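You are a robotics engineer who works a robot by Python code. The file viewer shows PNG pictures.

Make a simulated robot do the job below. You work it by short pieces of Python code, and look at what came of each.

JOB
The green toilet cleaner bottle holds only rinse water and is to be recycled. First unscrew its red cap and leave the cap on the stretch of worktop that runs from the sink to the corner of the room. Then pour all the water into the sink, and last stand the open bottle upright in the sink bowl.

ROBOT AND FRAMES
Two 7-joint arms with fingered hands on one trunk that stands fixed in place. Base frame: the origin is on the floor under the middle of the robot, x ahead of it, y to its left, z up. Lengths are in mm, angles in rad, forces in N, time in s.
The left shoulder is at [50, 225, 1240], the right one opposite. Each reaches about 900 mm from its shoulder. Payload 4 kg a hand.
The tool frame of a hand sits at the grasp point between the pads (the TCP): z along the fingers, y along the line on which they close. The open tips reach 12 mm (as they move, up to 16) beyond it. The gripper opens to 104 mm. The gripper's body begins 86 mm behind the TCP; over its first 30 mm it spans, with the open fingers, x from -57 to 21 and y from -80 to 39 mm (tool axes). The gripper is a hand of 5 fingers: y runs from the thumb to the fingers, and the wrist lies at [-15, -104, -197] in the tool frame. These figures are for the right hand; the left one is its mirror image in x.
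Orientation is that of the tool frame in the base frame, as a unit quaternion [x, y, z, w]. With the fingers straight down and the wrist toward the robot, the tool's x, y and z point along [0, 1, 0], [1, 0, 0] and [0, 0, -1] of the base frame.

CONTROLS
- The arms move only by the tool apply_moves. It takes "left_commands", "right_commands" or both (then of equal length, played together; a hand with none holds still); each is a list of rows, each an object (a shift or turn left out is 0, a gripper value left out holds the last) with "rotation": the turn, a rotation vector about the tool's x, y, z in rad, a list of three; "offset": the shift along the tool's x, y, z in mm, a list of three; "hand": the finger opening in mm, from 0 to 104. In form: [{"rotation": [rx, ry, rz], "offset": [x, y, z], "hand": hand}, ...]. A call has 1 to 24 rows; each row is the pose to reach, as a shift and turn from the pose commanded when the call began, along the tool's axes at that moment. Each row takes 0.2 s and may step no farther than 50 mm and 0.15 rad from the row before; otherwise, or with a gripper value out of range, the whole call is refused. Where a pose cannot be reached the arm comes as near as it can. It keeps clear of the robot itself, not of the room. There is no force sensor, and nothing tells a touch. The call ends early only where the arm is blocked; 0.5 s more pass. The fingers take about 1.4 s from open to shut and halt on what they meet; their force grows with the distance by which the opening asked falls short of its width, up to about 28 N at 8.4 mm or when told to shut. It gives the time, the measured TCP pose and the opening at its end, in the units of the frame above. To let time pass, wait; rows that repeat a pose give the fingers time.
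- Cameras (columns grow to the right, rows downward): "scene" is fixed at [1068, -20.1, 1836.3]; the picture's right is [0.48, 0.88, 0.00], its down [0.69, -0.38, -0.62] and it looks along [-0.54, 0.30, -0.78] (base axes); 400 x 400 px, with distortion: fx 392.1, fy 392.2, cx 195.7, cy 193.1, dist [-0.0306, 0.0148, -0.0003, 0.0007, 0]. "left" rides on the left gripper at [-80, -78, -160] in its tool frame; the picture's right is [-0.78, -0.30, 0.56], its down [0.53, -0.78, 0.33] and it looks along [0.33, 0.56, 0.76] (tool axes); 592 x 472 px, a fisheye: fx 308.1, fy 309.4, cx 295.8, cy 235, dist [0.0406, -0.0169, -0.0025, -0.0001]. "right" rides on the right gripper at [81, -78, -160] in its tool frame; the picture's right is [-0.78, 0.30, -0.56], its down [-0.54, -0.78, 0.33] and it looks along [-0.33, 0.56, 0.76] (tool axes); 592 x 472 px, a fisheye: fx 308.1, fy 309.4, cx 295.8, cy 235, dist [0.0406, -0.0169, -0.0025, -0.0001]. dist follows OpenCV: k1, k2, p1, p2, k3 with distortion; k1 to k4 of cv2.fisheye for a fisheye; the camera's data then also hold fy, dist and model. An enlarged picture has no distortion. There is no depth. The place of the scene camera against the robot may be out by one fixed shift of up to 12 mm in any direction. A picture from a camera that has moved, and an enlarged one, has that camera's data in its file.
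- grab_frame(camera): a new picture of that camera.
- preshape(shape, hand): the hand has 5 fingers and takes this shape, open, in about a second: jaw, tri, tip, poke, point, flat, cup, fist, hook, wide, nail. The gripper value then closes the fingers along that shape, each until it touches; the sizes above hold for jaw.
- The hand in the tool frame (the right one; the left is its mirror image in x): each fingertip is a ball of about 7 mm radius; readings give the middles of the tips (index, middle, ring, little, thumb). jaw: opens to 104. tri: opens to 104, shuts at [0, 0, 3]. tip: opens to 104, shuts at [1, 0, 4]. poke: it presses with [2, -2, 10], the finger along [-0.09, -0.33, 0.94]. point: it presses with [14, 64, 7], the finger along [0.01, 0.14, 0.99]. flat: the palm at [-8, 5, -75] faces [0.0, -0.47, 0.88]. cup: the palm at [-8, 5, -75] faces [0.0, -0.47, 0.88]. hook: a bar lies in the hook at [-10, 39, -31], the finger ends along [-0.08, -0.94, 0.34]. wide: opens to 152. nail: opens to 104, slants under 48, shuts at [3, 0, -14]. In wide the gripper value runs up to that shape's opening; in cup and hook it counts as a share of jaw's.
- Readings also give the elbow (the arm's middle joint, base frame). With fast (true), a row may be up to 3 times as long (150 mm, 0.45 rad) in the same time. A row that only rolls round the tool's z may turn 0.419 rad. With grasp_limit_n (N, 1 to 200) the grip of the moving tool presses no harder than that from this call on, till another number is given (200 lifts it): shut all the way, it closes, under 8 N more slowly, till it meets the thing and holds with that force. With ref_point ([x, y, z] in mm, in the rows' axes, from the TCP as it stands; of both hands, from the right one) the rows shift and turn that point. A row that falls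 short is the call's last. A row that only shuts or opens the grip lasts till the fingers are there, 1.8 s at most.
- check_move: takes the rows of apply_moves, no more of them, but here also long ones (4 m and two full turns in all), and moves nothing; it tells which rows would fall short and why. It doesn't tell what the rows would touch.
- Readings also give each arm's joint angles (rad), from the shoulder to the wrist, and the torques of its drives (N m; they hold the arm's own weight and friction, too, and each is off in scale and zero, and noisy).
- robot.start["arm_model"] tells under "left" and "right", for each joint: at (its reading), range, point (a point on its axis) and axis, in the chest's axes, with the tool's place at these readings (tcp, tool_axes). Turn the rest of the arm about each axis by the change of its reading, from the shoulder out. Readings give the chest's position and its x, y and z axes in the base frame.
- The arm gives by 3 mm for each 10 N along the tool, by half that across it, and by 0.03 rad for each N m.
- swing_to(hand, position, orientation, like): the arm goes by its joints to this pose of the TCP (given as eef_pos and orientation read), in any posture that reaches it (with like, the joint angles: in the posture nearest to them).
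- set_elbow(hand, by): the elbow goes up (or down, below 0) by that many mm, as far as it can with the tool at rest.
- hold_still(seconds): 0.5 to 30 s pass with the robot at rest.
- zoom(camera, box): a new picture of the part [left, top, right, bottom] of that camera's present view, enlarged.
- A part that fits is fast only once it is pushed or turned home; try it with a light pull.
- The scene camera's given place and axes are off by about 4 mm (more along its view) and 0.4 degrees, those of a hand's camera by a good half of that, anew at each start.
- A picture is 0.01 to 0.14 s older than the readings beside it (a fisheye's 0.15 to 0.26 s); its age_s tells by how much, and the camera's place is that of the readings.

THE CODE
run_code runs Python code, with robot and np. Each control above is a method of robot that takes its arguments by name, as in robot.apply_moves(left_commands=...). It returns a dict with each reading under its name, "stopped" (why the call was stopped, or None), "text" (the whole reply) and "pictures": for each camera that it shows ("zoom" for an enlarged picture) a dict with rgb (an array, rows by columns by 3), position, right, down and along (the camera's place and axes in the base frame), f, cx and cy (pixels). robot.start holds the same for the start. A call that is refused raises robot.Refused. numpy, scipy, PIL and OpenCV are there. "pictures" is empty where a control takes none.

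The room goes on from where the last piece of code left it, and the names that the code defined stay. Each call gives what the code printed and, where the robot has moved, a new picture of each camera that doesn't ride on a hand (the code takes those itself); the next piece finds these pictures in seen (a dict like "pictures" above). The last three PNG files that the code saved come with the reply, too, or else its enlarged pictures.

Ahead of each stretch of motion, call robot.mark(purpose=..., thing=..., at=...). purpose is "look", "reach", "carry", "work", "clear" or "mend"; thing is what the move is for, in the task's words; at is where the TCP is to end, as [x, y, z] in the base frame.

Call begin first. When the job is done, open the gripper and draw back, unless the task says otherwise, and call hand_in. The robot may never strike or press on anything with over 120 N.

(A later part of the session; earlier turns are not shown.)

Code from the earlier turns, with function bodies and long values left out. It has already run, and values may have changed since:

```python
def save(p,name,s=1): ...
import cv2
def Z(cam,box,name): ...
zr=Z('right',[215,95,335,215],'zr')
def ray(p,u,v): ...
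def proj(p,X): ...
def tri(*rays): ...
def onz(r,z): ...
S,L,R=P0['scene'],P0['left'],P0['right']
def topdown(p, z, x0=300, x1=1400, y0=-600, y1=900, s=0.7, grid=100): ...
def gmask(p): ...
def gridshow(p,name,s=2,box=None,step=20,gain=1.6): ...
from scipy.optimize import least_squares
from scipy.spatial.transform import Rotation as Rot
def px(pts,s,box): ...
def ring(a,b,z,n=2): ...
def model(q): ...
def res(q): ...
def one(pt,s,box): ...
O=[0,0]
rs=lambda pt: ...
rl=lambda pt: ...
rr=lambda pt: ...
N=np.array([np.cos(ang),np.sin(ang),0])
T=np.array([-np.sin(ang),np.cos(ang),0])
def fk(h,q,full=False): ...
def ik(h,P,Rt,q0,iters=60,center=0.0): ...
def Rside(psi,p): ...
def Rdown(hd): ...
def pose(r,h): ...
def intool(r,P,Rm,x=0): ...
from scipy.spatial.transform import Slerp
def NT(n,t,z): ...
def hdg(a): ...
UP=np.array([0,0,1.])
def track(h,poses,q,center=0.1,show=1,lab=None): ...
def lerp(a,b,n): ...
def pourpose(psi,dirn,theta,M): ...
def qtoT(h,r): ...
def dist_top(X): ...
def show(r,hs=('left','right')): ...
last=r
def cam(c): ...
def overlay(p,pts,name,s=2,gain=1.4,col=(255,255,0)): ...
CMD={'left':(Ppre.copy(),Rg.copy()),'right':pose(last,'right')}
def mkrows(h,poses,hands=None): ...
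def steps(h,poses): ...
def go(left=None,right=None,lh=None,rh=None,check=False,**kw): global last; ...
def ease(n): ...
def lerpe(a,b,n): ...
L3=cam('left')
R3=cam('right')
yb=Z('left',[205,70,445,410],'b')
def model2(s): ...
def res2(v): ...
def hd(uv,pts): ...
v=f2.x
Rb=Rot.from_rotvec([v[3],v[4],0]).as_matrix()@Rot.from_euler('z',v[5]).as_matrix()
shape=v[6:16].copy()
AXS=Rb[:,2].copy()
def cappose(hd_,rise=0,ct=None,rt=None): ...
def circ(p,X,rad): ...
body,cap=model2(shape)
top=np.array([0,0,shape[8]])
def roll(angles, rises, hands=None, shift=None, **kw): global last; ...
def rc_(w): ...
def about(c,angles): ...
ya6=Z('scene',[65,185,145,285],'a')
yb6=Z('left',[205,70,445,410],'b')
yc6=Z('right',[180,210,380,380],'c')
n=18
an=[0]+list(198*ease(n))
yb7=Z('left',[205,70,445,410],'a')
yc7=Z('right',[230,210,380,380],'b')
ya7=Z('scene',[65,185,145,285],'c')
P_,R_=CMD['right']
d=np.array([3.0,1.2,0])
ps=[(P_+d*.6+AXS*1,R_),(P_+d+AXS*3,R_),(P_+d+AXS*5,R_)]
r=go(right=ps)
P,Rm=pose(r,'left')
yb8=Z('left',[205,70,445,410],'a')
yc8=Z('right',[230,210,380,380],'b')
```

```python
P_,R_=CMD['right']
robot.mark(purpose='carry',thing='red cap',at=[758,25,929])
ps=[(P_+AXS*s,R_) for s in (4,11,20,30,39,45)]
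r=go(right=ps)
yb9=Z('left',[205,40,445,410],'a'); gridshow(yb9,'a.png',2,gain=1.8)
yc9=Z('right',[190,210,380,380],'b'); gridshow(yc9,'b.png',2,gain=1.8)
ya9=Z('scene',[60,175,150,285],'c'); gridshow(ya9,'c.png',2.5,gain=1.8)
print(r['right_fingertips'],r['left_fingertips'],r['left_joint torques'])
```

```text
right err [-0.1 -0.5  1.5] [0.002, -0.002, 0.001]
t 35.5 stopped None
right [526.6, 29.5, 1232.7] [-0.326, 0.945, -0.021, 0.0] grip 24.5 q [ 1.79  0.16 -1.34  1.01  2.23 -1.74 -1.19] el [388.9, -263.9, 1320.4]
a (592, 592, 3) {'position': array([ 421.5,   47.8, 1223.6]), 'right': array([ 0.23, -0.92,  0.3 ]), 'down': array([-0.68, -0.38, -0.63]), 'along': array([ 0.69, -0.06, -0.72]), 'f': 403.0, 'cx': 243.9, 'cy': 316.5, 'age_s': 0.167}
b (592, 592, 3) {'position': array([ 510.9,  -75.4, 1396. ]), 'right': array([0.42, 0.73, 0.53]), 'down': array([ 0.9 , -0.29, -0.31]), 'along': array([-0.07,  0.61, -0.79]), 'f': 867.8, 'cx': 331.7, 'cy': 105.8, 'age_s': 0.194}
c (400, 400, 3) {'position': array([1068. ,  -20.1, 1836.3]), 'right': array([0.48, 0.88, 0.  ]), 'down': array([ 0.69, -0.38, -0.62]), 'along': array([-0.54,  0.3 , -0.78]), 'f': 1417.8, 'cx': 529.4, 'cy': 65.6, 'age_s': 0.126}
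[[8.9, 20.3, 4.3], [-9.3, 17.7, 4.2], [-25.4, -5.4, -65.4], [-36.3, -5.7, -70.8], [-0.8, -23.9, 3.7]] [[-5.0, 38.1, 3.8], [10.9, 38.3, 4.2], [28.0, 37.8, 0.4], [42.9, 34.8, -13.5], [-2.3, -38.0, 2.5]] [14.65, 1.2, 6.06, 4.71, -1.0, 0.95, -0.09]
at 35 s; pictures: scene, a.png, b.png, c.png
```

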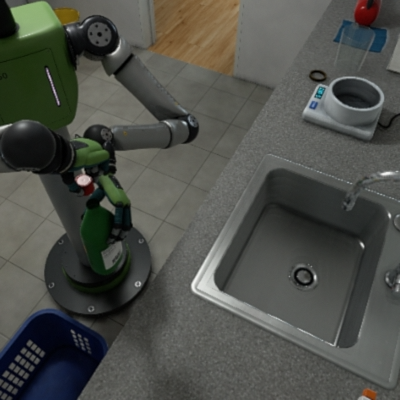

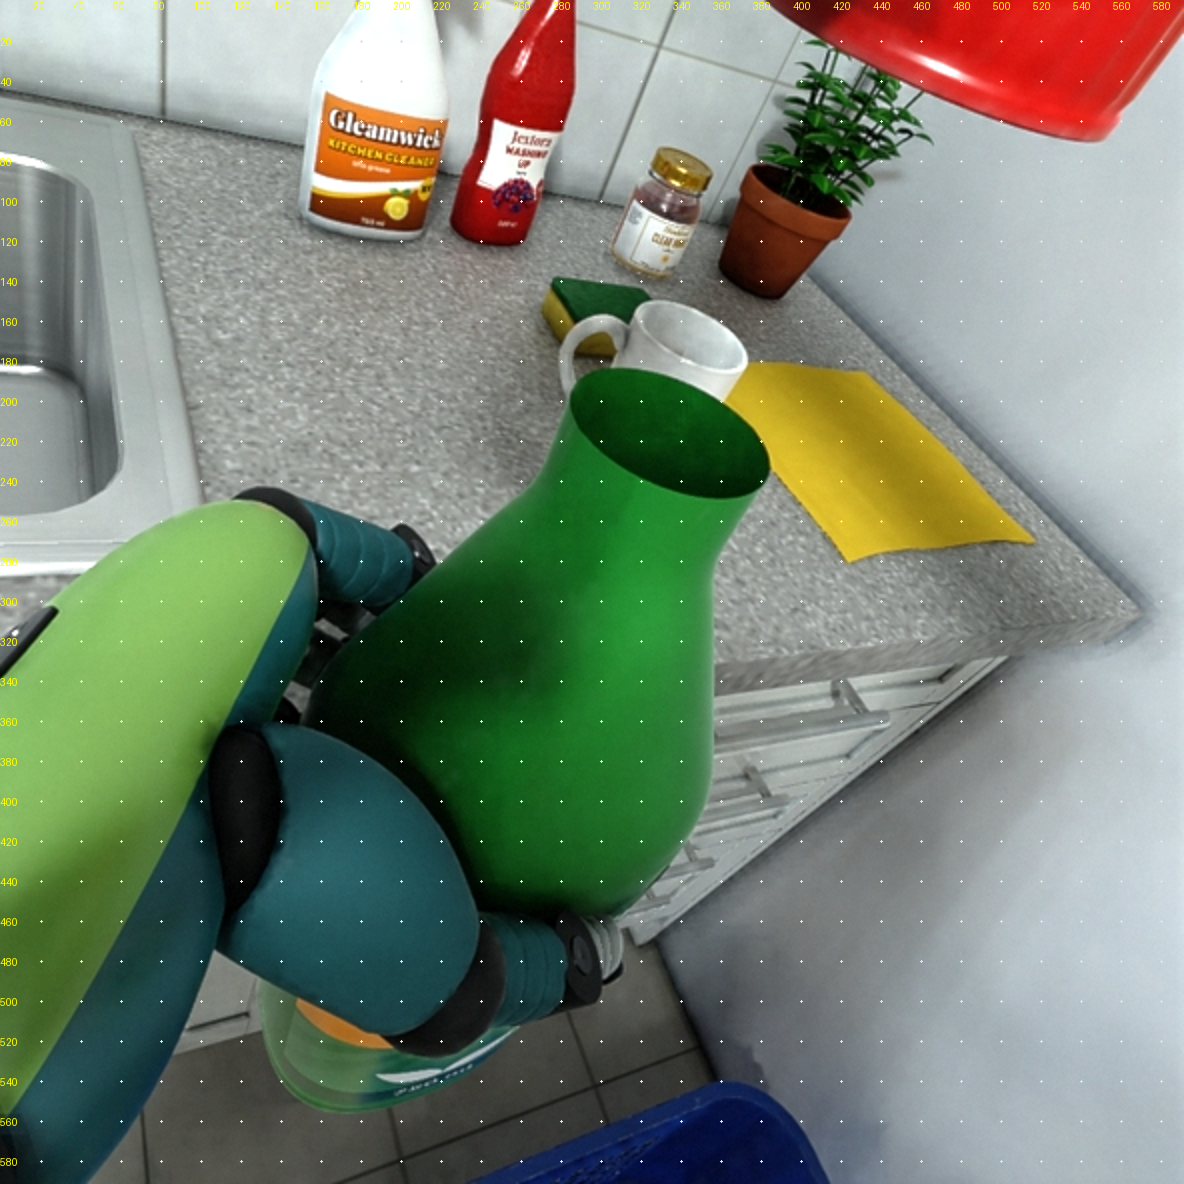

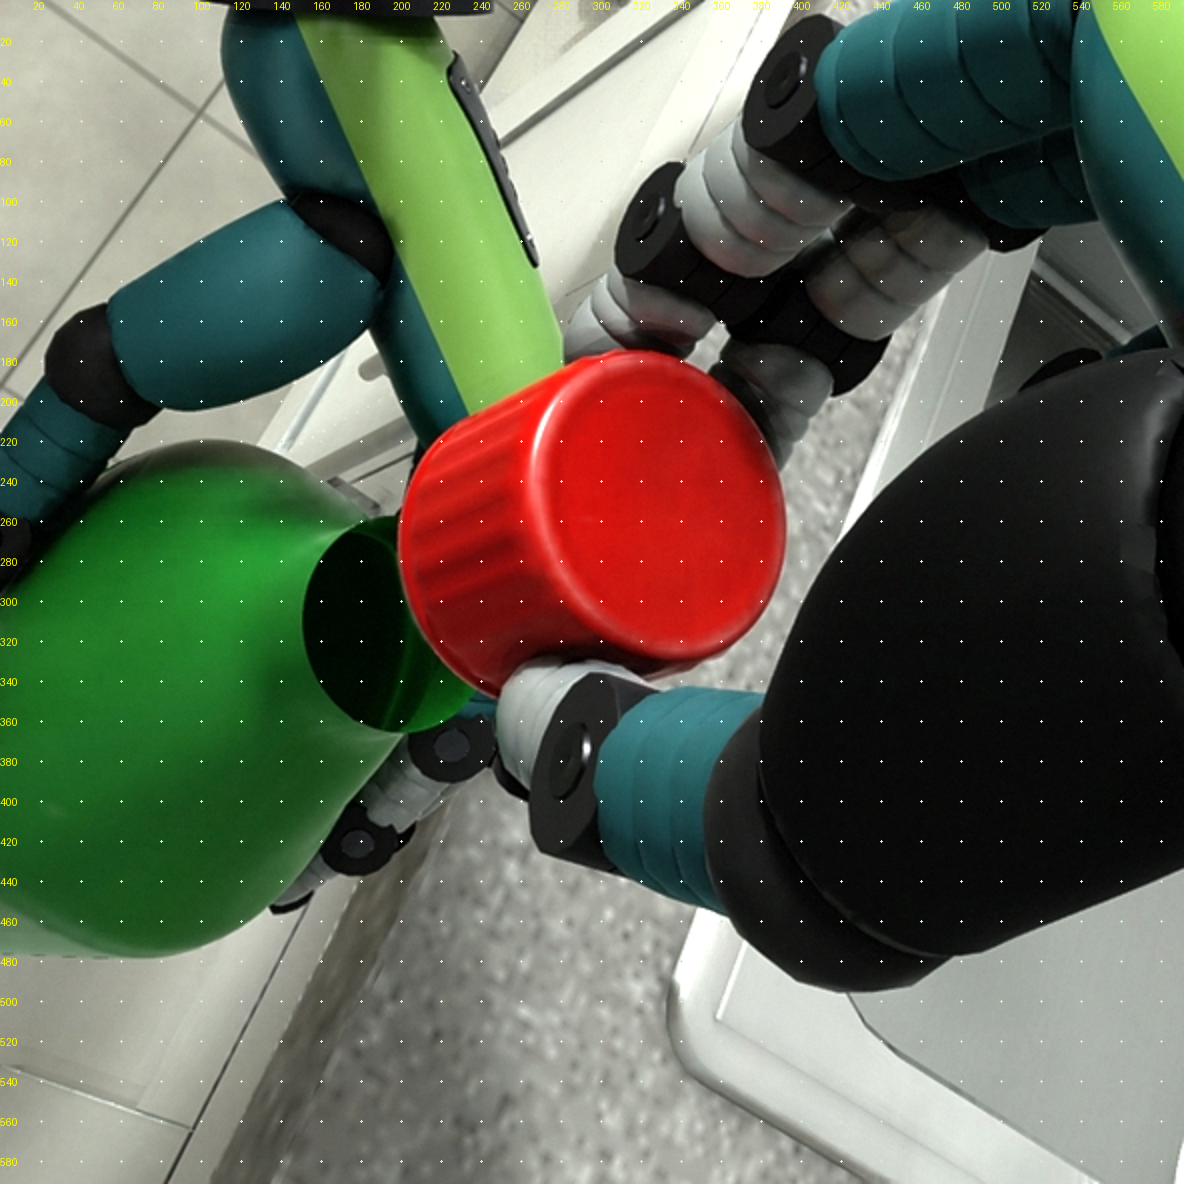

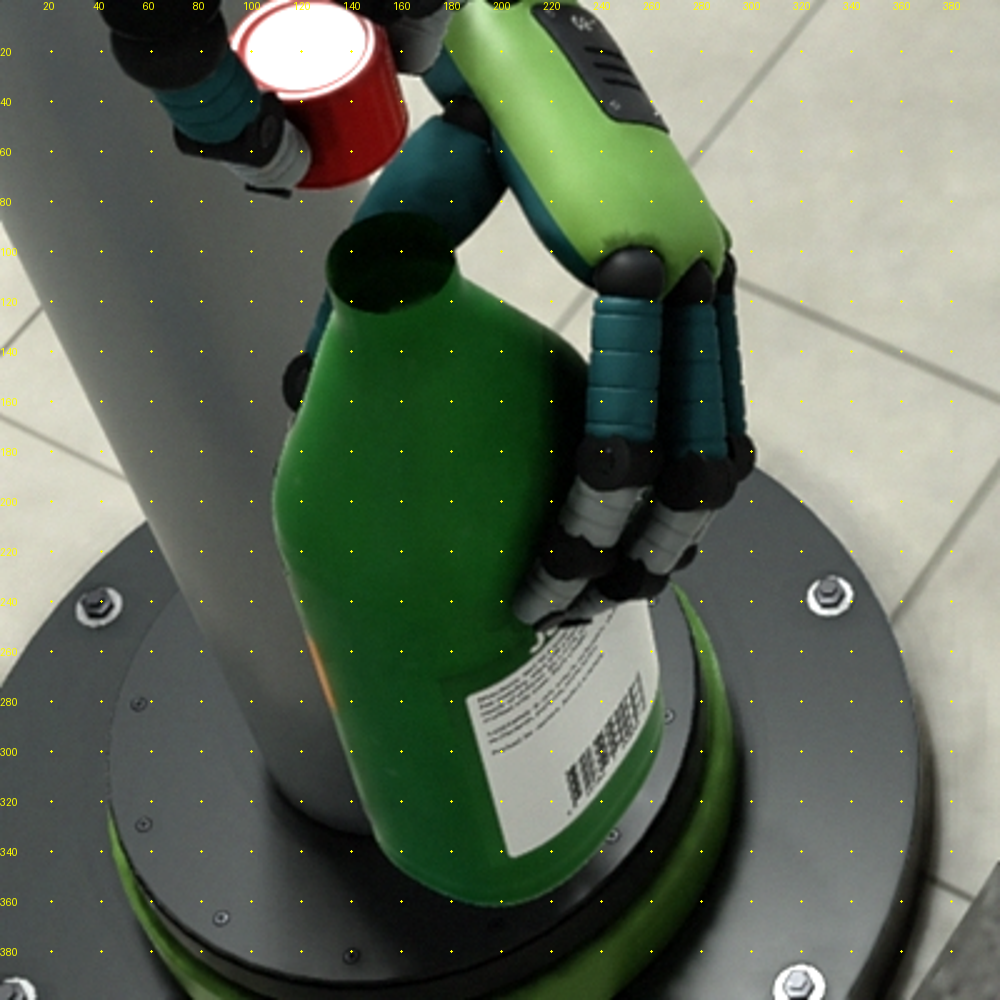

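```python
PLc,RLc=pose(last,'left'); PRc,RRc=pose(last,'right')
M,e=tri(ray(yb9,*one((670,433),2,O)),ray(ya9,*one((392,262),2.5,O)),ray(yc9,*one((392,622),2,O))); print('mouth',M,e)
base=v[:3]-Rb[:,2]*shape[8]; print('base',base,'mouth h',(M-base)@Rb[:,2])
mouth_t=RLc.T@(M-PLc); base_t=RLc.T@(base-PLc); Rb_t=RLc.T@Rb
print(mouth_t,base_t,Rb_t[:,2])
cpr=px([(630,350),(560,372),(470,415),(420,465),(398,540),(412,620),(460,678),(700,661),(760,605),(786,525),(765,440),(705,372)],2,O)
cpl=px([(790,15),(880,72),(980,116),(1080,141),(1115,125),(1150,65)],2,O)
cps=px([(232,50),(325,188),(375,170),(405,135),(400,90),(265,8)],2.5,O)
def rc_(w):
    c=(cap-top)@(RRc@Rot.from_rotvec([w[3],w[4],0]).as_matrix()@np.diag([1,-1,-1])).T+PRc+RRc@w[:3]
    return np.r_[hd(proj(yc9,c),cpr)*.2/.2,hd(proj(yb9,c+w[5:8]),cpl)*.25/.3,hd(proj(ya9,c+w[8:11]),cps)*.5/.4,w[5:8]/2,(w[8:11]-v[16:19])/2]
w=least_squares(rc_,np.r_[0,0,-10,0,0,np.zeros(6)],x_scale=[1,1,1,.02,.02]+[1]*6).x
print('cap top in tool',w[:3],'tilt',np.degrees(w[3:5]),w[5:])
capw=w.copy()
```

```text
mouth [ 527.5   27.3 1168.2] [1.6, 1.8, 2.1]
base [528.14  16.05 922.02] mouth h 246.42719593689986
[-78.28   0.4  -68.68] [115.11  -4.62  83.99] [-0.78  0.01 -0.62]
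cap top in tool [ 1.24  0.06 -7.87] tilt [ 0.99 -0.73] [-0.05 -4.18  3.38 -6.13 -4.11  1.88]
at 35 s; pictures: none, as the robot has not moved
```

```python
def R_upright(psi):
    # hand orientation that holds the bottle upright with its wide axis heading psi
    return Rot.from_euler('z',np.radians(psi)).as_matrix()@Rb_t.T
bodyL=np.vstack([model2(shape)[0][::4],ring(15,15,246)[::4]])@Rb_t.T+base_t
def hand_spheres(h):
    s=1 if h=='left' else -1
    pts=[(15,-104,-197,45),(15,-75,-158,40),(15,-55,-130,35),(10,-20,-105,28),(0,20,-82,18),(35,20,-85,18),(0,42,-38,14),(35,42,-42,14),(45,38,-15,12),(10,40,2,12),(0,-40,0,12),(0,-45,-48,16),(-85,-85,-170,24),(-45,-75,-160,14)]
    a=np.array(pts,float); a[:,0]*=s; return a
def arm_spheres(h,P,Rm,pts):
    a=hand_spheres(h); X=a[:,:3]@Rm.T+P
    fa=pts[3]+np.linspace(0,1,10)[:,None]*(pts[5]-pts[3]); ua=pts[1]+np.linspace(.4,1,6)[:,None]*(pts[3]-pts[1])
    X=np.vstack([X,fa,ua]); rad=np.r_[a[:,3],np.full(10,42),np.full(6,50)]
    if h=='left': X=np.vstack([X,bodyL@Rm.T+P]); rad=np.r_[rad,np.zeros(len(bodyL))]
    return X,rad
tap=np.array([NT(939,15,1115),NT(939,15,1150),NT(945,15,1190),NT(975,15,1235),NT(1030,15,1260),NT(1090,15,1235),NT(1120,15,1180),NT(1122,15,1080),NT(1122,15,980)])
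def clear(X,rad): return (dist_top(X)-rad).min().round(),(np.linalg.norm(X[:,None]-tap[None],axis=2).min(1)-rad-13).min().round()
PSIP=-5; DIRP=85
def pour(theta):
    Rm=Rot.from_rotvec(np.cross(UP,hdg(DIRP))*np.radians(theta)).as_matrix()@R_upright(PSIP)
    from scipy.interpolate import PchipInterpolator as PI
    k=[0,25,50,70,90,110,130,160]
    s=PI(k,[-85,-45,-10,0,0,0,-5,-15])(theta); z=PI(k,[1196,1178,1128,1072,1010,975,955,945])(theta)
    M=np.array([715,425,0.])+hdg(DIRP)*s+UP*z
    return M-Rm@mouth_t,Rm
S0=pour(0)
CAPXY=np.array([757,27,0.]); ZW=912
Rplace=Rdown(25); hovc=(CAPXY+UP*(ZW+19.5+40),Rplace)
n=24
lp=[];rp=[]
sl=Slerp([0,1],Rot.from_matrix([CMD['left'][1],S0[1]])); sr=Slerp([0,1],Rot.from_matrix([CMD['right'][1],Rplace]))
ss=lambda x:(lambda t:t*t*(3-2*t))(np.clip(x,0,1))
for i in range(1,n+1):
    t=i/n; s=ss(t)
    P=CMD['left'][0]+(S0[0]-CMD['left'][0])*s; P[2]=CMD['left'][0][2]+(S0[0][2]-CMD['left'][0][2])*ss(t*2)
    lp.append((P,sl(s).as_matrix()))
    Q=CMD['right'][0]+(hovc[0]-CMD['right'][0])*ss(t); Q[2]=CMD['right'][0][2]+(hovc[0][2]-CMD['right'][0][2])*ss((t-.2)/.8)
    rp.append((Q,sr(ss(t)).as_matrix()))
print(steps('left',lp),steps('right',rp))
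ql=np.array(last['left_joint angles']); qr=np.array(last['right_joint angles'])
for i in range(n):
    ql,e1,_,pl=ik('left',*lp[i],ql,iters=15,center=0.1); qr,e2,_,pr=ik('right',*rp[i],qr,iters=15,center=0.1)
    A,ra=arm_spheres('left',*lp[i],pl); B,rb=arm_spheres('right',*rp[i],pr)
    if i%2: print(i,round(e1),round(e2),'between',(np.linalg.norm(A[:,None]-B[None],axis=2)-ra[:,None]-rb[None]).min().round(),clear(A,ra),clear(B,rb))
for a in range(0,161,10):
    P,Rm=pour(a); ql,e1,_,pl=ik('left',P,Rm,ql,iters=20,center=0.1); A,ra=arm_spheres('left',P,Rm,pl)
    M=P+Rm@mouth_t
    print(a,ql,round(e1),clear(A,ra),'mouth',round(M@N),round(M@T),round(M[2]))
print(go(left=lp,right=rp,check=True))
```

```text
(np.float64(23.077867071495078), np.float64(0.05708313519362598)) (np.float64(24.583365379990404), np.float64(0.11211826535158835))
1 0 0 between 50.0 (np.float64(87.0), np.float64(472.0)) (np.float64(317.0), np.float64(484.0))
3 0 0 between 41.0 (np.float64(70.0), np.float64(455.0)) (np.float64(312.0), np.float64(477.0))
5 0 0 between 31.0 (np.float64(47.0), np.float64(426.0)) (np.float64(304.0), np.float64(470.0))
7 0 0 between 20.0 (np.float64(27.0), np.float64(391.0)) (np.float64(283.0), np.float64(462.0))
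9 0 0 between 51.0 (np.float64(29.0), np.float64(352.0)) (np.float64(253.0), np.float64(457.0))
11 0 0 between 74.0 (np.float64(32.0), np.float64(312.0)) (np.float64(217.0), np.float64(453.0))
13 0 0 between 110.0 (np.float64(32.0), np.float64(270.0)) (np.float64(178.0), np.float64(448.0))
15 0 0 between 142.0 (np.float64(32.0), np.float64(231.0)) (np.float64(138.0), np.float64(448.0))
17 0 0 between 147.0 (np.float64(32.0), np.float64(196.0)) (np.float64(100.0), np.float64(454.0))
19 0 0 between 146.0 (np.float64(35.0), np.float64(168.0)) (np.float64(70.0), np.float64(463.0))
21 0 0 between 149.0 (np.float64(44.0), np.float64(149.0)) (np.float64(48.0), np.float64(451.0))
23 0 0 between 151.0 (np.float64(48.0), np.float64(142.0)) (np.float64(40.0), np.float64(446.0))
0 [ 0.72  0.27 -0.2   1.65 -0.34 -1.51  1.78] 0 (np.float64(48.0), np.float64(142.0)) mouth 778 -109 1196
10 [ 0.73  0.22 -0.09  1.64 -0.26 -1.55  1.77] 0 (np.float64(41.0), np.float64(143.0)) mouth 788 -97 1192
20 [ 0.75  0.18  0.01  1.62 -0.17 -1.58  1.78] 0 (np.float64(37.0), np.float64(143.0)) mouth 798 -84 1183
30 [ 0.76  0.15  0.11  1.6  -0.07 -1.62  1.79] 0 (np.float64(34.0), np.float64(135.0)) mouth 807 -72 1171
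40 [ 0.77  0.13  0.2   1.56  0.03 -1.64  1.82] 0 (np.float64(31.0), np.float64(120.0)) mouth 817 -60 1152
50 [ 0.78  0.13  0.27  1.52  0.14 -1.66  1.86] 0 (np.float64(32.0), np.float64(111.0)) mouth 824 -51 1128
60 [ 0.77  0.13  0.34  1.48  0.26 -1.67  1.91] 0 (np.float64(36.0), np.float64(108.0)) mouth 829 -46 1101
70 [ 0.76  0.13  0.39  1.43  0.38 -1.66  1.96] 0 (np.float64(42.0), np.float64(113.0)) mouth 831 -43 1072
80 [ 0.74  0.14  0.44  1.37  0.52 -1.64  2.01] 0 (np.float64(48.0), np.float64(103.0)) mouth 831 -43 1039
90 [ 0.72  0.15  0.48  1.3   0.65 -1.62  2.05] 0 (np.float64(42.0), np.float64(97.0)) mouth 831 -43 1010
100 [ 0.72  0.17  0.51  1.22  0.8  -1.62  2.1 ] 0 (np.float64(40.0), np.float64(102.0)) mouth 831 -43 990
110 [ 0.72  0.2   0.53  1.14  0.94 -1.61  2.15] 0 (np.float64(43.0), np.float64(114.0)) mouth 831 -43 975
120 [ 0.73  0.22  0.55  1.06  1.08 -1.6   2.19] 0 (np.float64(50.0), np.float64(131.0)) mouth 830 -45 963
130 [ 0.73  0.25  0.56  0.98  1.22 -1.59  2.24] 0 (np.float64(55.0), np.float64(149.0)) mouth 828 -47 955
140 [ 0.74  0.26  0.57  0.9   1.35 -1.58  2.29] 0 (np.float64(49.0), np.float64(147.0)) mouth 826 -49 950
150 [ 0.76  0.28  0.59  0.81  1.48 -1.58  2.33] 0 (np.float64(38.0), np.float64(135.0)) mouth 824 -52 946
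160 [ 0.77  0.29  0.61  0.73  1.6  -1.58  2.37] 0 (np.float64(24.0), np.float64(121.0)) mouth 821 -55 945
every row is in reach
left fingertips at the last pose, as now bent (base frame): [[723.0, 378.0, 1094.0], [713.0, 379.0, 1081.0], [699.0, 379.0, 1070.0], [681.0, 379.0, 1066.0], [713.0, 302.0, 1091.0]]
right fingertips at the last pose, as now bent (base frame): [[772.0, 44.0, 969.0], [778.0, 27.0, 969.0], [763.0, 3.0, 1038.0], [768.0, -8.0, 1044.0], [737.0, 18.0, 970.0]]
at 35 s; pictures: scene
```

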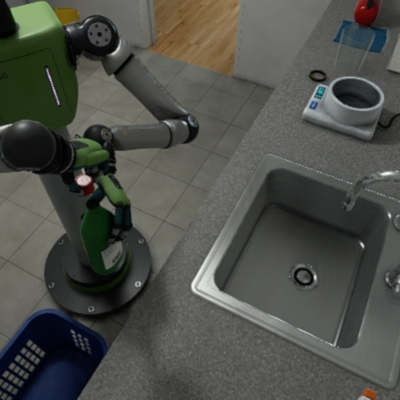

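```python
rp2=[]
for i,(Q,Rm) in enumerate(rp):
    t=(i+1)/n; rp2.append((Q+UP*22*ss(t/.22)*(1-ss((t-.3)/.5)),Rm))
print(steps('right',rp2),go(left=lp,right=rp2,check=True)[:40])
robot.mark(purpose='carry',thing='red cap',at=(CAPXY+UP*931).tolist())
r=go(left=lp,right=rp2)
print(r['right_fingertips'],r['left_fingertips'],r['left_joint torques'],r['right_joint torques'])
L10=cam('left'); R10=cam('right'); S10=cam('scene'); save(L10,'a.png',2); save(R10,'b.png',2)
ya10=Z('scene',[100,280,220,400],'c'); gridshow(ya10,'c.png',2.5,gain=1.6)
```

```text
(np.float64(26.866722649637776), np.float64(0.11211826535158835)) every row is in reach
left fingertips at
left err [-0.6  0.3  0.1] [-0.0, -0.001, -0.001]
right err [-0.9  1.1  2.6] [-0.001, -0.002, 0.0]
t 40.7 stopped None
left [712.3, 340.8, 1092.1] [0.047, 0.899, -0.017, 0.436] grip 53.6 q [ 0.89  0.62 -0.65  1.65  0.01 -1.58  2.18] el [284.7, 420.5, 1070.4]
right [756.1, 28.1, 974.1] [0.537, 0.843, 0.0, 0.001] grip 24.7 q [ 1.56  0.02 -1.85  0.7   1.58 -0.75  0.33] el [402.6, -213.6, 1231.6]
[[8.9, 20.3, 4.3], [-9.1, 17.9, 3.2], [-25.4, -5.4, -65.4], [-36.3, -5.7, -70.8], [1.6, -23.0, 2.6]] [[-4.3, 37.0, 3.1], [11.2, 38.7, 4.3], [28.1, 38.1, -0.2], [43.4, 34.0, -13.7], [-0.6, -38.4, 2.5]] [19.19, 4.58, 6.68, 4.62, -1.21, 0.81, -0.14] [22.62, 0.11, 2.47, -1.61, -0.31, 0.72, -0.17]
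c (400, 400, 3) {'position': array([1068. ,  -20.1, 1836.3]), 'right': array([0.48, 0.88, 0.  ]), 'down': array([ 0.69, -0.38, -0.62]), 'along': array([-0.54,  0.3 , -0.78]), 'f': 1287.4, 'cx': 318.5, 'cy': -285.8, 'age_s': 0.115}
at 41 s; pictures: scene, a.png, b.png, c.png
```

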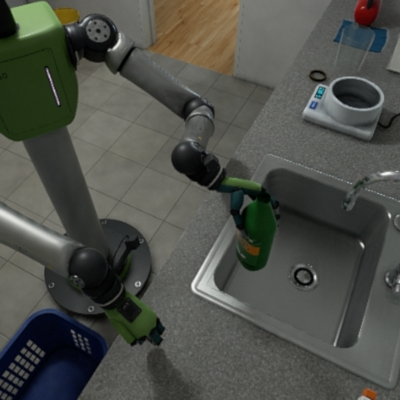

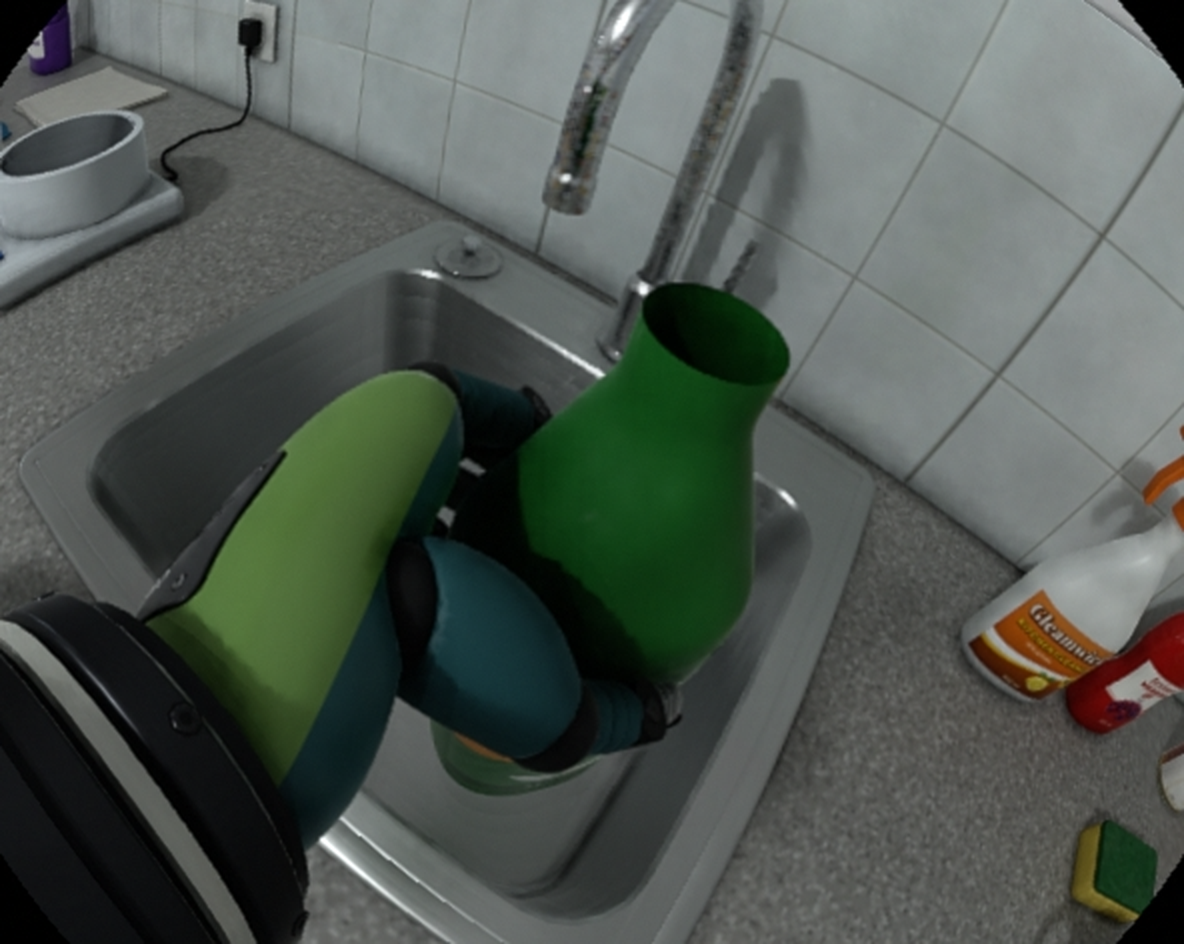

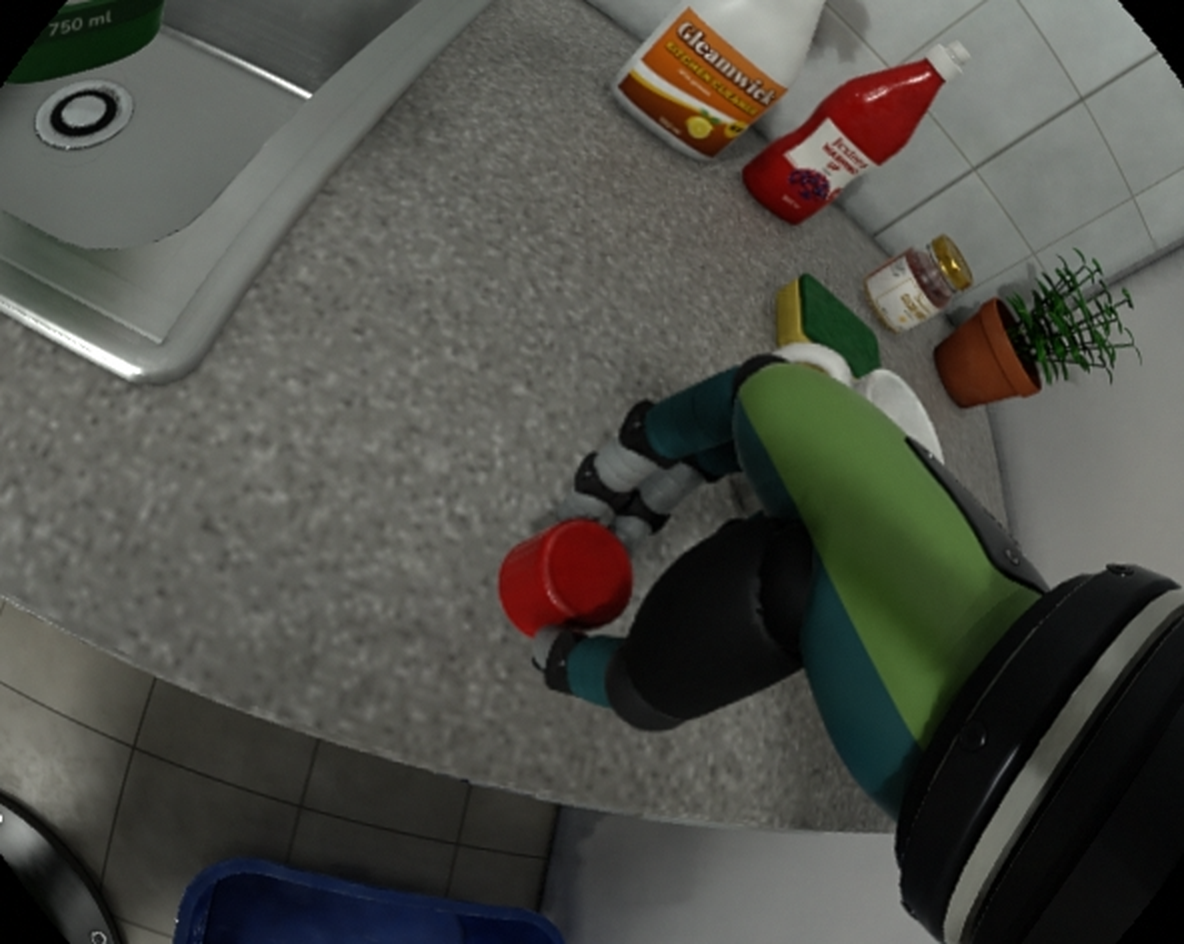

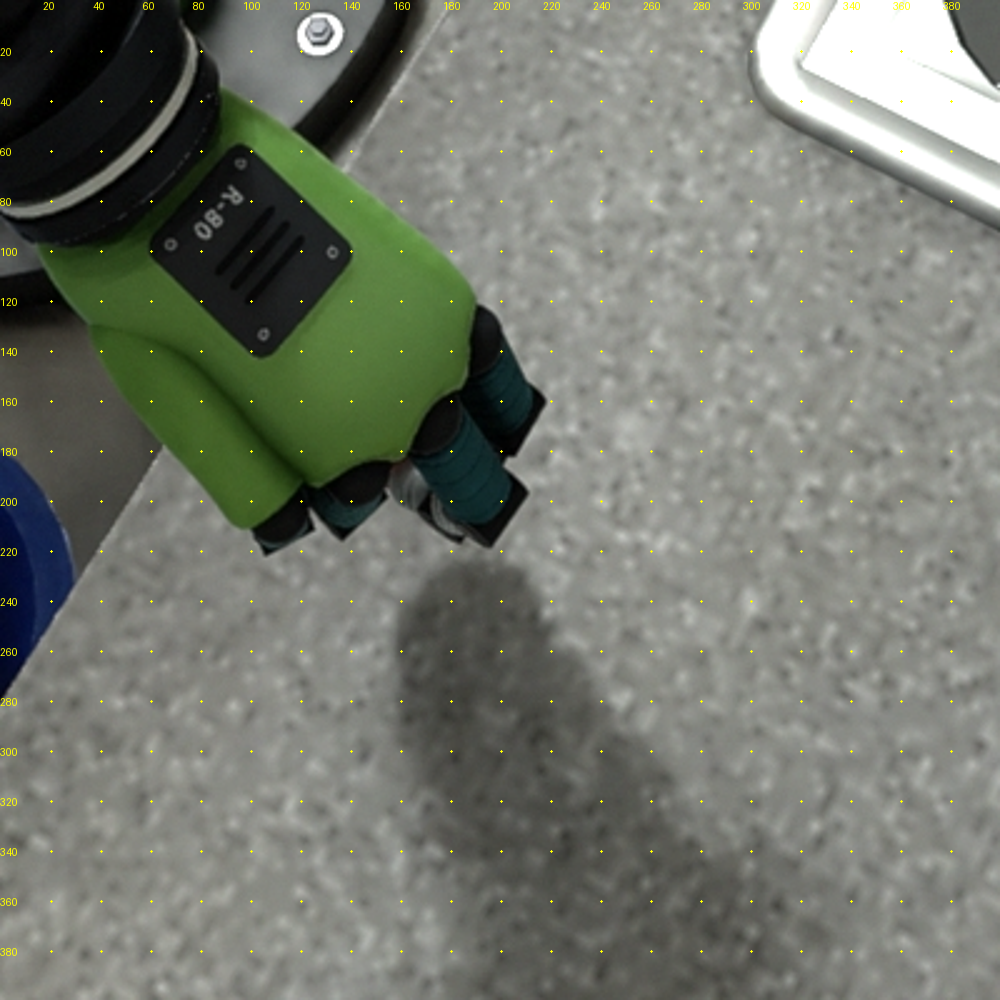

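```python
from scipy.ndimage import gaussian_filter
def patch(p,c,z,half=45,res=1.0):
    g=np.arange(-half,half+.1,res); xx,yy=np.meshgrid(c[0]+g,c[1]+g,indexing='ij')
    uv=proj(p,np.stack([xx.ravel(),yy.ravel(),np.full(xx.size,z)],1)).astype(np.float32).reshape(len(g),len(g),2)
    im=cv2.remap(p['rgb'].astype(np.float32).mean(2),uv[...,0],uv[...,1],cv2.INTER_CUBIC)
    return (gaussian_filter(im,1.0)-gaussian_filter(im,5)).astype(np.float32)
zR=Z('right',[120,130,290,300],'a')
for nm,p,c in [('R0',R,(760,90)),('zr',zr,(870,215)),('R3',R3,(770,90)),('L0',L,(760,90)),('L3',L3,(850,200)),('yb',yb,(860,170)),('S',S10,(790,110)),('ya10',ya10,(790,110)),('L10',L10,(860,200))]:
    out=[]
    for z in (906,910,914,918):
        A=patch(R10,c,z,30); B=patch(p,c,z,42)
        m=cv2.matchTemplate(B,A,cv2.TM_CCOEFF_NORMED); i,j=np.unravel_index(m.argmax(),m.shape)
        out.append((z,int(i-12),int(j-12),round(float(m.max()),2)))
    print(nm,out)
```

```text
a (592, 592, 3) {'position': array([ 654. ,   68.1, 1133.9]), 'right': array([ 0.6 , -0.58,  0.56]), 'down': array([-0.48, -0.81, -0.33]), 'along': array([ 0.65, -0.07, -0.76]), 'f': 924.0, 'cx': 609.1, 'cy': 367.7, 'age_s': 0.216}
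R0 [(906, -1, 0, 0.85), (910, -2, 0, 0.86), (914, -3, 0, 0.86), (918, -3, 0, 0.83)]
zr [(906, -3, -4, 0.44), (910, -3, -2, 0.48), (914, -2, 0, 0.53), (918, -2, 1, 0.58)]
R3 [(906, -5, -4, 0.96), (910, -5, -4, 0.94), (914, -4, -3, 0.98), (918, -3, -2, 0.94)]
L0 [(906, 1, -6, 0.93), (910, 0, -4, 0.93), (914, -1, -3, 0.9), (918, -2, -1, 0.89)]
L3 [(906, -1, 1, 0.87), (910, -3, 1, 0.86), (914, -5, 1, 0.82), (918, -6, 2, 0.84)]
yb [(906, -1, 0, 0.96), (910, -3, 0, 0.98), (914, -5, 0, 0.96), (918, -7, 1, 0.92)]
S [(906, -12, -3, 0.86), (910, -9, -3, 0.92), (914, -5, -3, 0.9), (918, -2, -2, 0.87)]
ya10 [(906, -12, -3, 0.96), (910, -8, -3, 0.96), (914, -5, -2, 0.93), (918, -1, -2, 0.91)]
L10 [(906, -2, -3, 0.97), (910, -1, 0, 0.96), (914, 0, 4, 0.95), (918, 1, 7, 0.95)]
at 41 s; pictures: a.png
```

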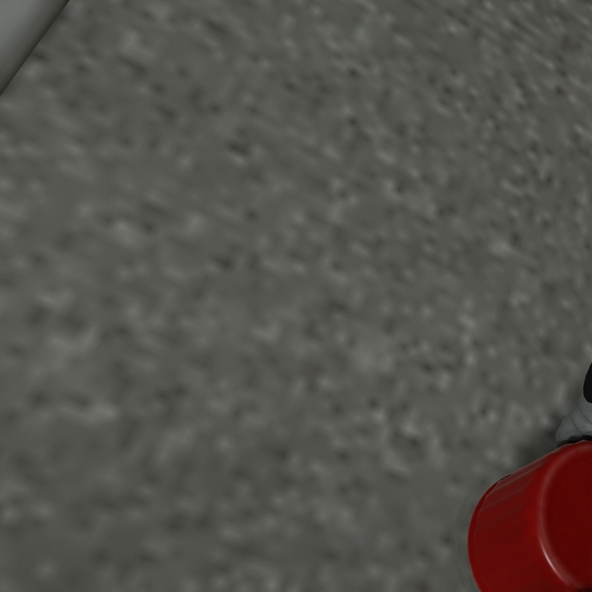

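```python
tgt=(CAPXY+UP*926.5,Rplace)
ps=lerpe(CMD['right'],tgt,6)
r=go(right=ps); print(r['right_joint torques'],r['right_fingertips'])
R11=cam('right')
zR2=Z('right',[120,130,290,300],'a')
for z in (904,907,910,913,916):
    c=(790,75)
    A=patch(zR,c,z,20,.25); B=patch(zR2,c,z,26,.25)
    m=cv2.matchTemplate(B,A,cv2.TM_CCOEFF_NORMED); i,j=np.unravel_index(m.argmax(),m.shape)
    print(z,(i-24)/4,(j-24)/4,round(float(m.max()),2))
yc11=Z('right',[230,210,380,380],'b'); gridshow(yc11,'b.png',1.5,gain=1.8)
ya11=Z('scene',[120,310,200,390],'c'); gridshow(ya11,'c.png',2,gain=1.6)
```

```text
right err [0.7 0.5 2.4] [0.001, -0.003, 0.0]
t 42.3 stopped None
right [757.7, 27.5, 928.9] [0.537, 0.843, 0.001, 0.001] grip 24.7 q [ 1.48 -0.   -1.85  0.64  1.55 -0.7   0.3 ] el [400.1, -204.7, 1202.6]
[21.32, -0.12, 1.71, -1.01, -0.27, 0.38, -0.2] [[8.9, 20.3, 4.3], [-9.1, 17.9, 3.2], [-25.4, -5.4, -65.4], [-36.3, -5.7, -70.8], [0.0, -23.2, 2.8]]
a (592, 592, 3) {'position': array([ 652.6,   67. , 1088.9]), 'right': array([ 0.6 , -0.58,  0.56]), 'down': array([-0.48, -0.81, -0.33]), 'along': array([ 0.65, -0.07, -0.76]), 'f': 924.0, 'cx': 609.1, 'cy': 367.7, 'age_s': 0.189}
904 -1.0 0.25 0.78
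907 -1.25 0.25 0.7
910 -1.75 0.25 0.65
913 -2.25 0.25 0.59
916 -2.75 0.25 0.54
b (592, 592, 3) {'position': array([ 652.6,   67. , 1088.9]), 'right': array([ 0.6 , -0.58,  0.56]), 'down': array([-0.48, -0.81, -0.33]), 'along': array([ 0.65, -0.07, -0.76]), 'f': 991.8, 'cx': 262.1, 'cy': 81.8, 'age_s': 0.189}
c (400, 400, 3) {'position': array([1068. ,  -20.1, 1836.3]), 'right': array([0.48, 0.88, 0.  ]), 'down': array([ 0.69, -0.38, -0.62]), 'along': array([-0.54,  0.3 , -0.78]), 'f': 1928.5, 'cx': 377.2, 'cy': -576.7, 'age_s': 0.122}
at 42 s; pictures: scene, a.png, b.png, c.png
```

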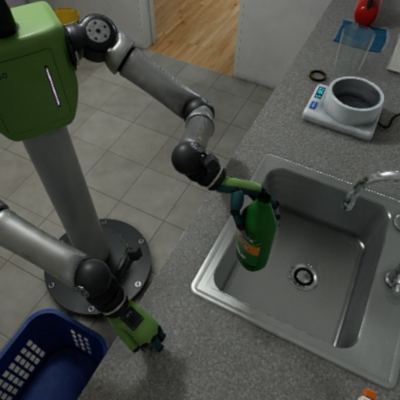

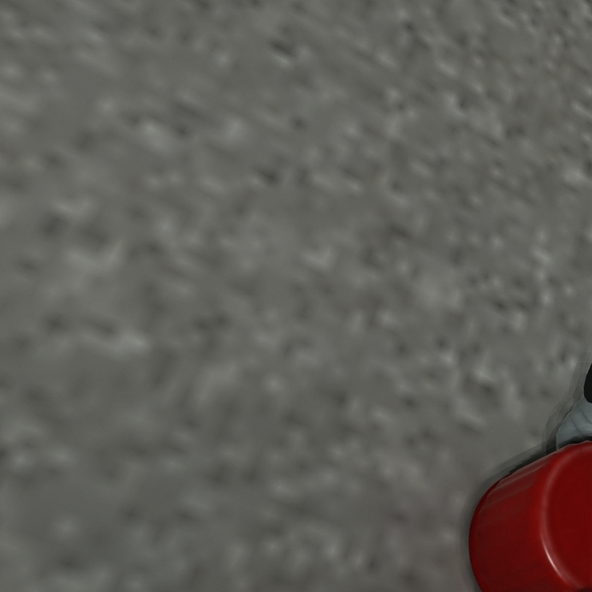

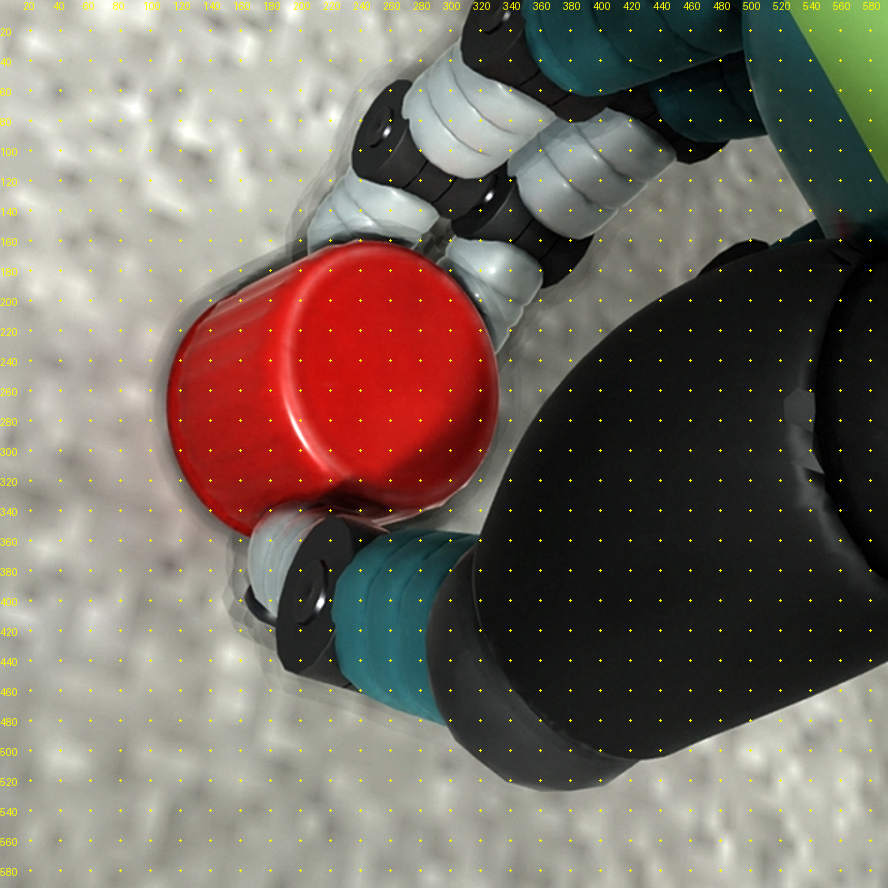

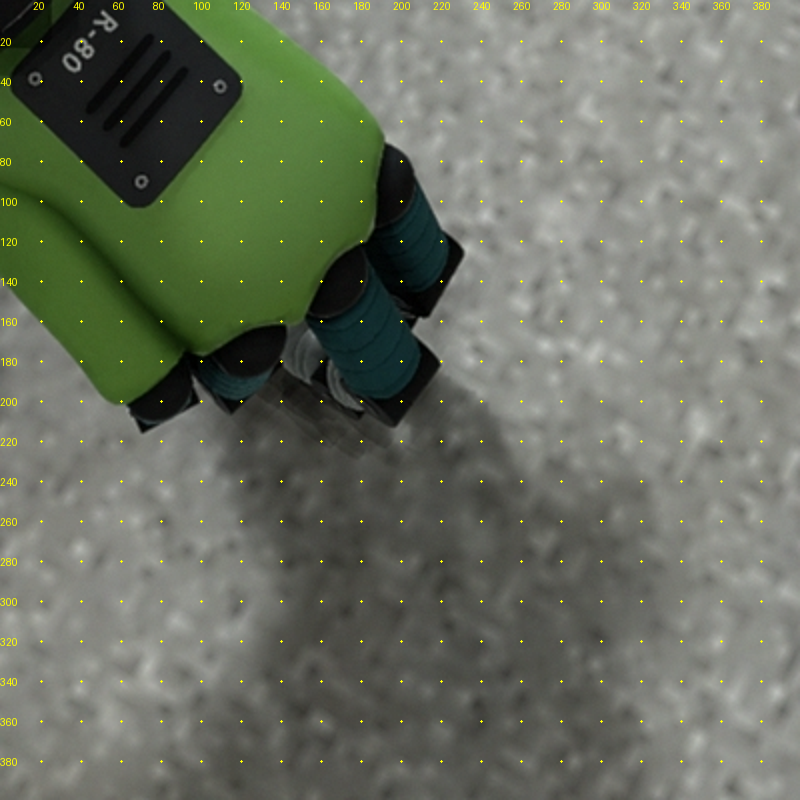

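```python
P_,R_=CMD['right']
home=np.array([600,-70,1100.])
robot.mark(purpose='clear',thing='red cap',at=home.tolist())
n=12; ps=[(P_,R_)]
for i in range(1,n+1):
    t=i/n; Q=P_+(home-P_)*ss((t-.25)/.75); Q[2]=P_[2]+(home[2]-P_[2])*ss(t)
    ps.append((Q,R_))
print(steps('right',ps))
r=go(right=ps,rh=[62]+list(np.linspace(62,90,n)))
R12=cam('right'); save(R12,'a.png',2)
ya12=Z('scene',[120,310,200,390],'b'); gridshow(ya12,'b.png',2,gain=1.6)
```

```text
(np.float64(36.73741535788835), np.float64(0.0))
right err [-2.1  1.1  4.1] [0.001, -0.003, 0.0]
t 46.3 stopped None
right [597.9, -68.9, 1104.1] [0.537, 0.843, 0.001, 0.001] grip 91.4 q [ 1.98  0.58 -1.95  1.72  1.43 -0.89  0.82] el [330.5, -399.8, 1354.2]
b (400, 400, 3) {'position': array([1068. ,  -20.1, 1836.3]), 'right': array([0.48, 0.88, 0.  ]), 'down': array([ 0.69, -0.38, -0.62]), 'along': array([-0.54,  0.3 , -0.78]), 'f': 1928.5, 'cx': 377.2, 'cy': -576.7, 'age_s': 0.122}
at 46 s; pictures: scene, a.png, b.png
```

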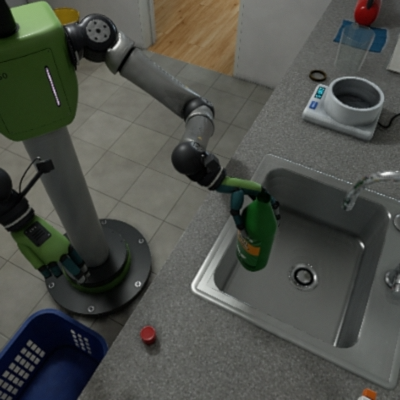

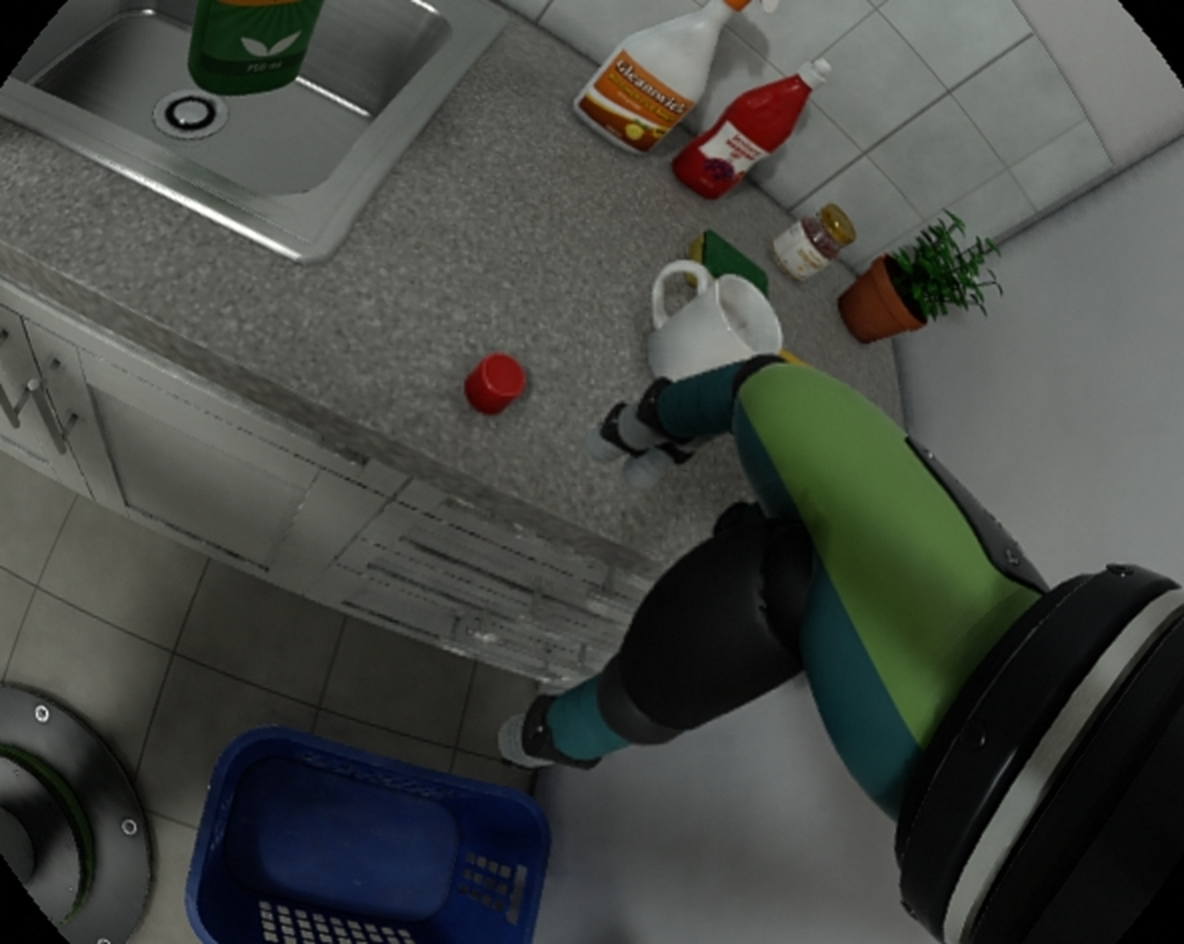

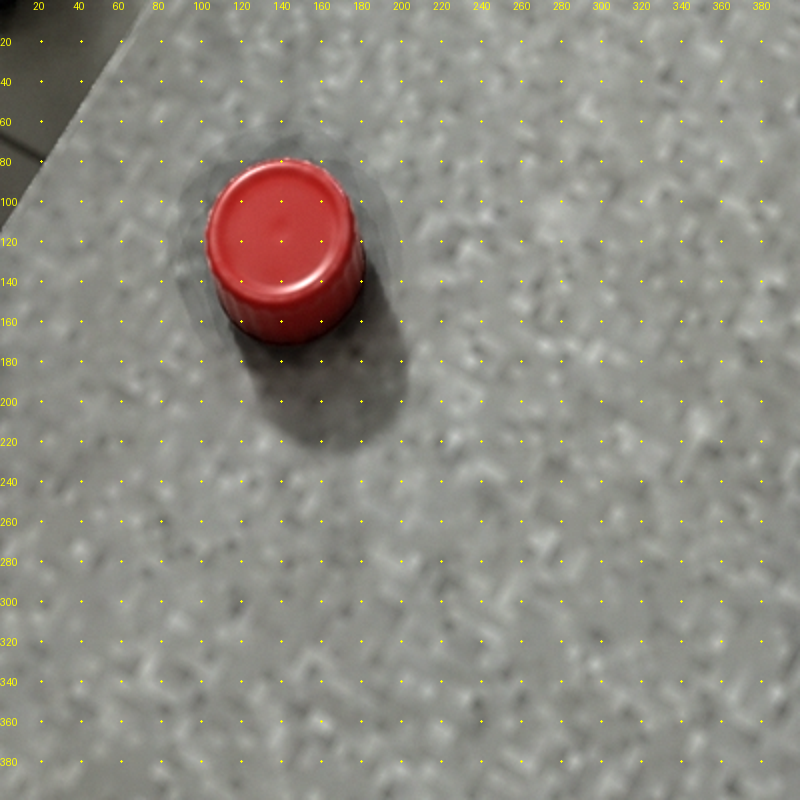

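```python
print(go(left=[pour(a) for a in range(10,161,10)],check=True))
an=[2,7,14,22,30,38,46,53,59,64,68,72,75,78,80]
ps=[pour(a) for a in an]; print(steps('left',ps))
robot.mark(purpose='work',thing='pour the water into the sink',at=pour(150)[0].round().tolist())
r=go(left=ps,grasp_limit_n=200); print(r['left_joint torques'],r['left_fingertips'])
L13=cam('left'); save(L13,'a.png',2)
ya13=Z('scene',[170,130,390,350],'b'); save(ya13,'b.png',2.5)
```

```text
every row is in reach
left fingertips at the last pose, as now bent (base frame): [[720.0, 339.0, 1028.0], [709.0, 333.0, 1039.0], [695.0, 332.0, 1050.0], [676.0, 336.0, 1055.0], [721.0, 408.0, 1058.0]]
(np.float64(8.82104463485936), np.float64(0.13962634015954645))
left err [-1.1  0.1 -1. ] [0.003, -0.001, -0.001]
t 49.6 stopped None
left [710.3, 322.7, 1019.5] [-0.243, 0.703, -0.59, 0.313] grip 53.5 q [ 0.66  0.46  0.03  1.37  0.92 -1.41  2.27] el [262.0, 379.8, 1005.9]
[19.27, 6.88, 3.42, 7.07, 0.94, 0.94, 0.01] [[-6.4, 37.0, 4.3], [11.2, 38.7, 4.3], [27.0, 37.8, -0.1], [43.4, 34.0, -13.7], [-1.0, -37.2, 2.4]]
b (400, 400, 3) {'position': array([1068. ,  -20.1, 1836.3]), 'right': array([0.48, 0.88, 0.  ]), 'down': array([ 0.69, -0.38, -0.62]), 'along': array([-0.54,  0.3 , -0.78]), 'f': 706.5, 'cx': 46.6, 'cy': 114.4, 'age_s': 0.136}
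at 50 s; pictures: scene, a.png, b.png
```

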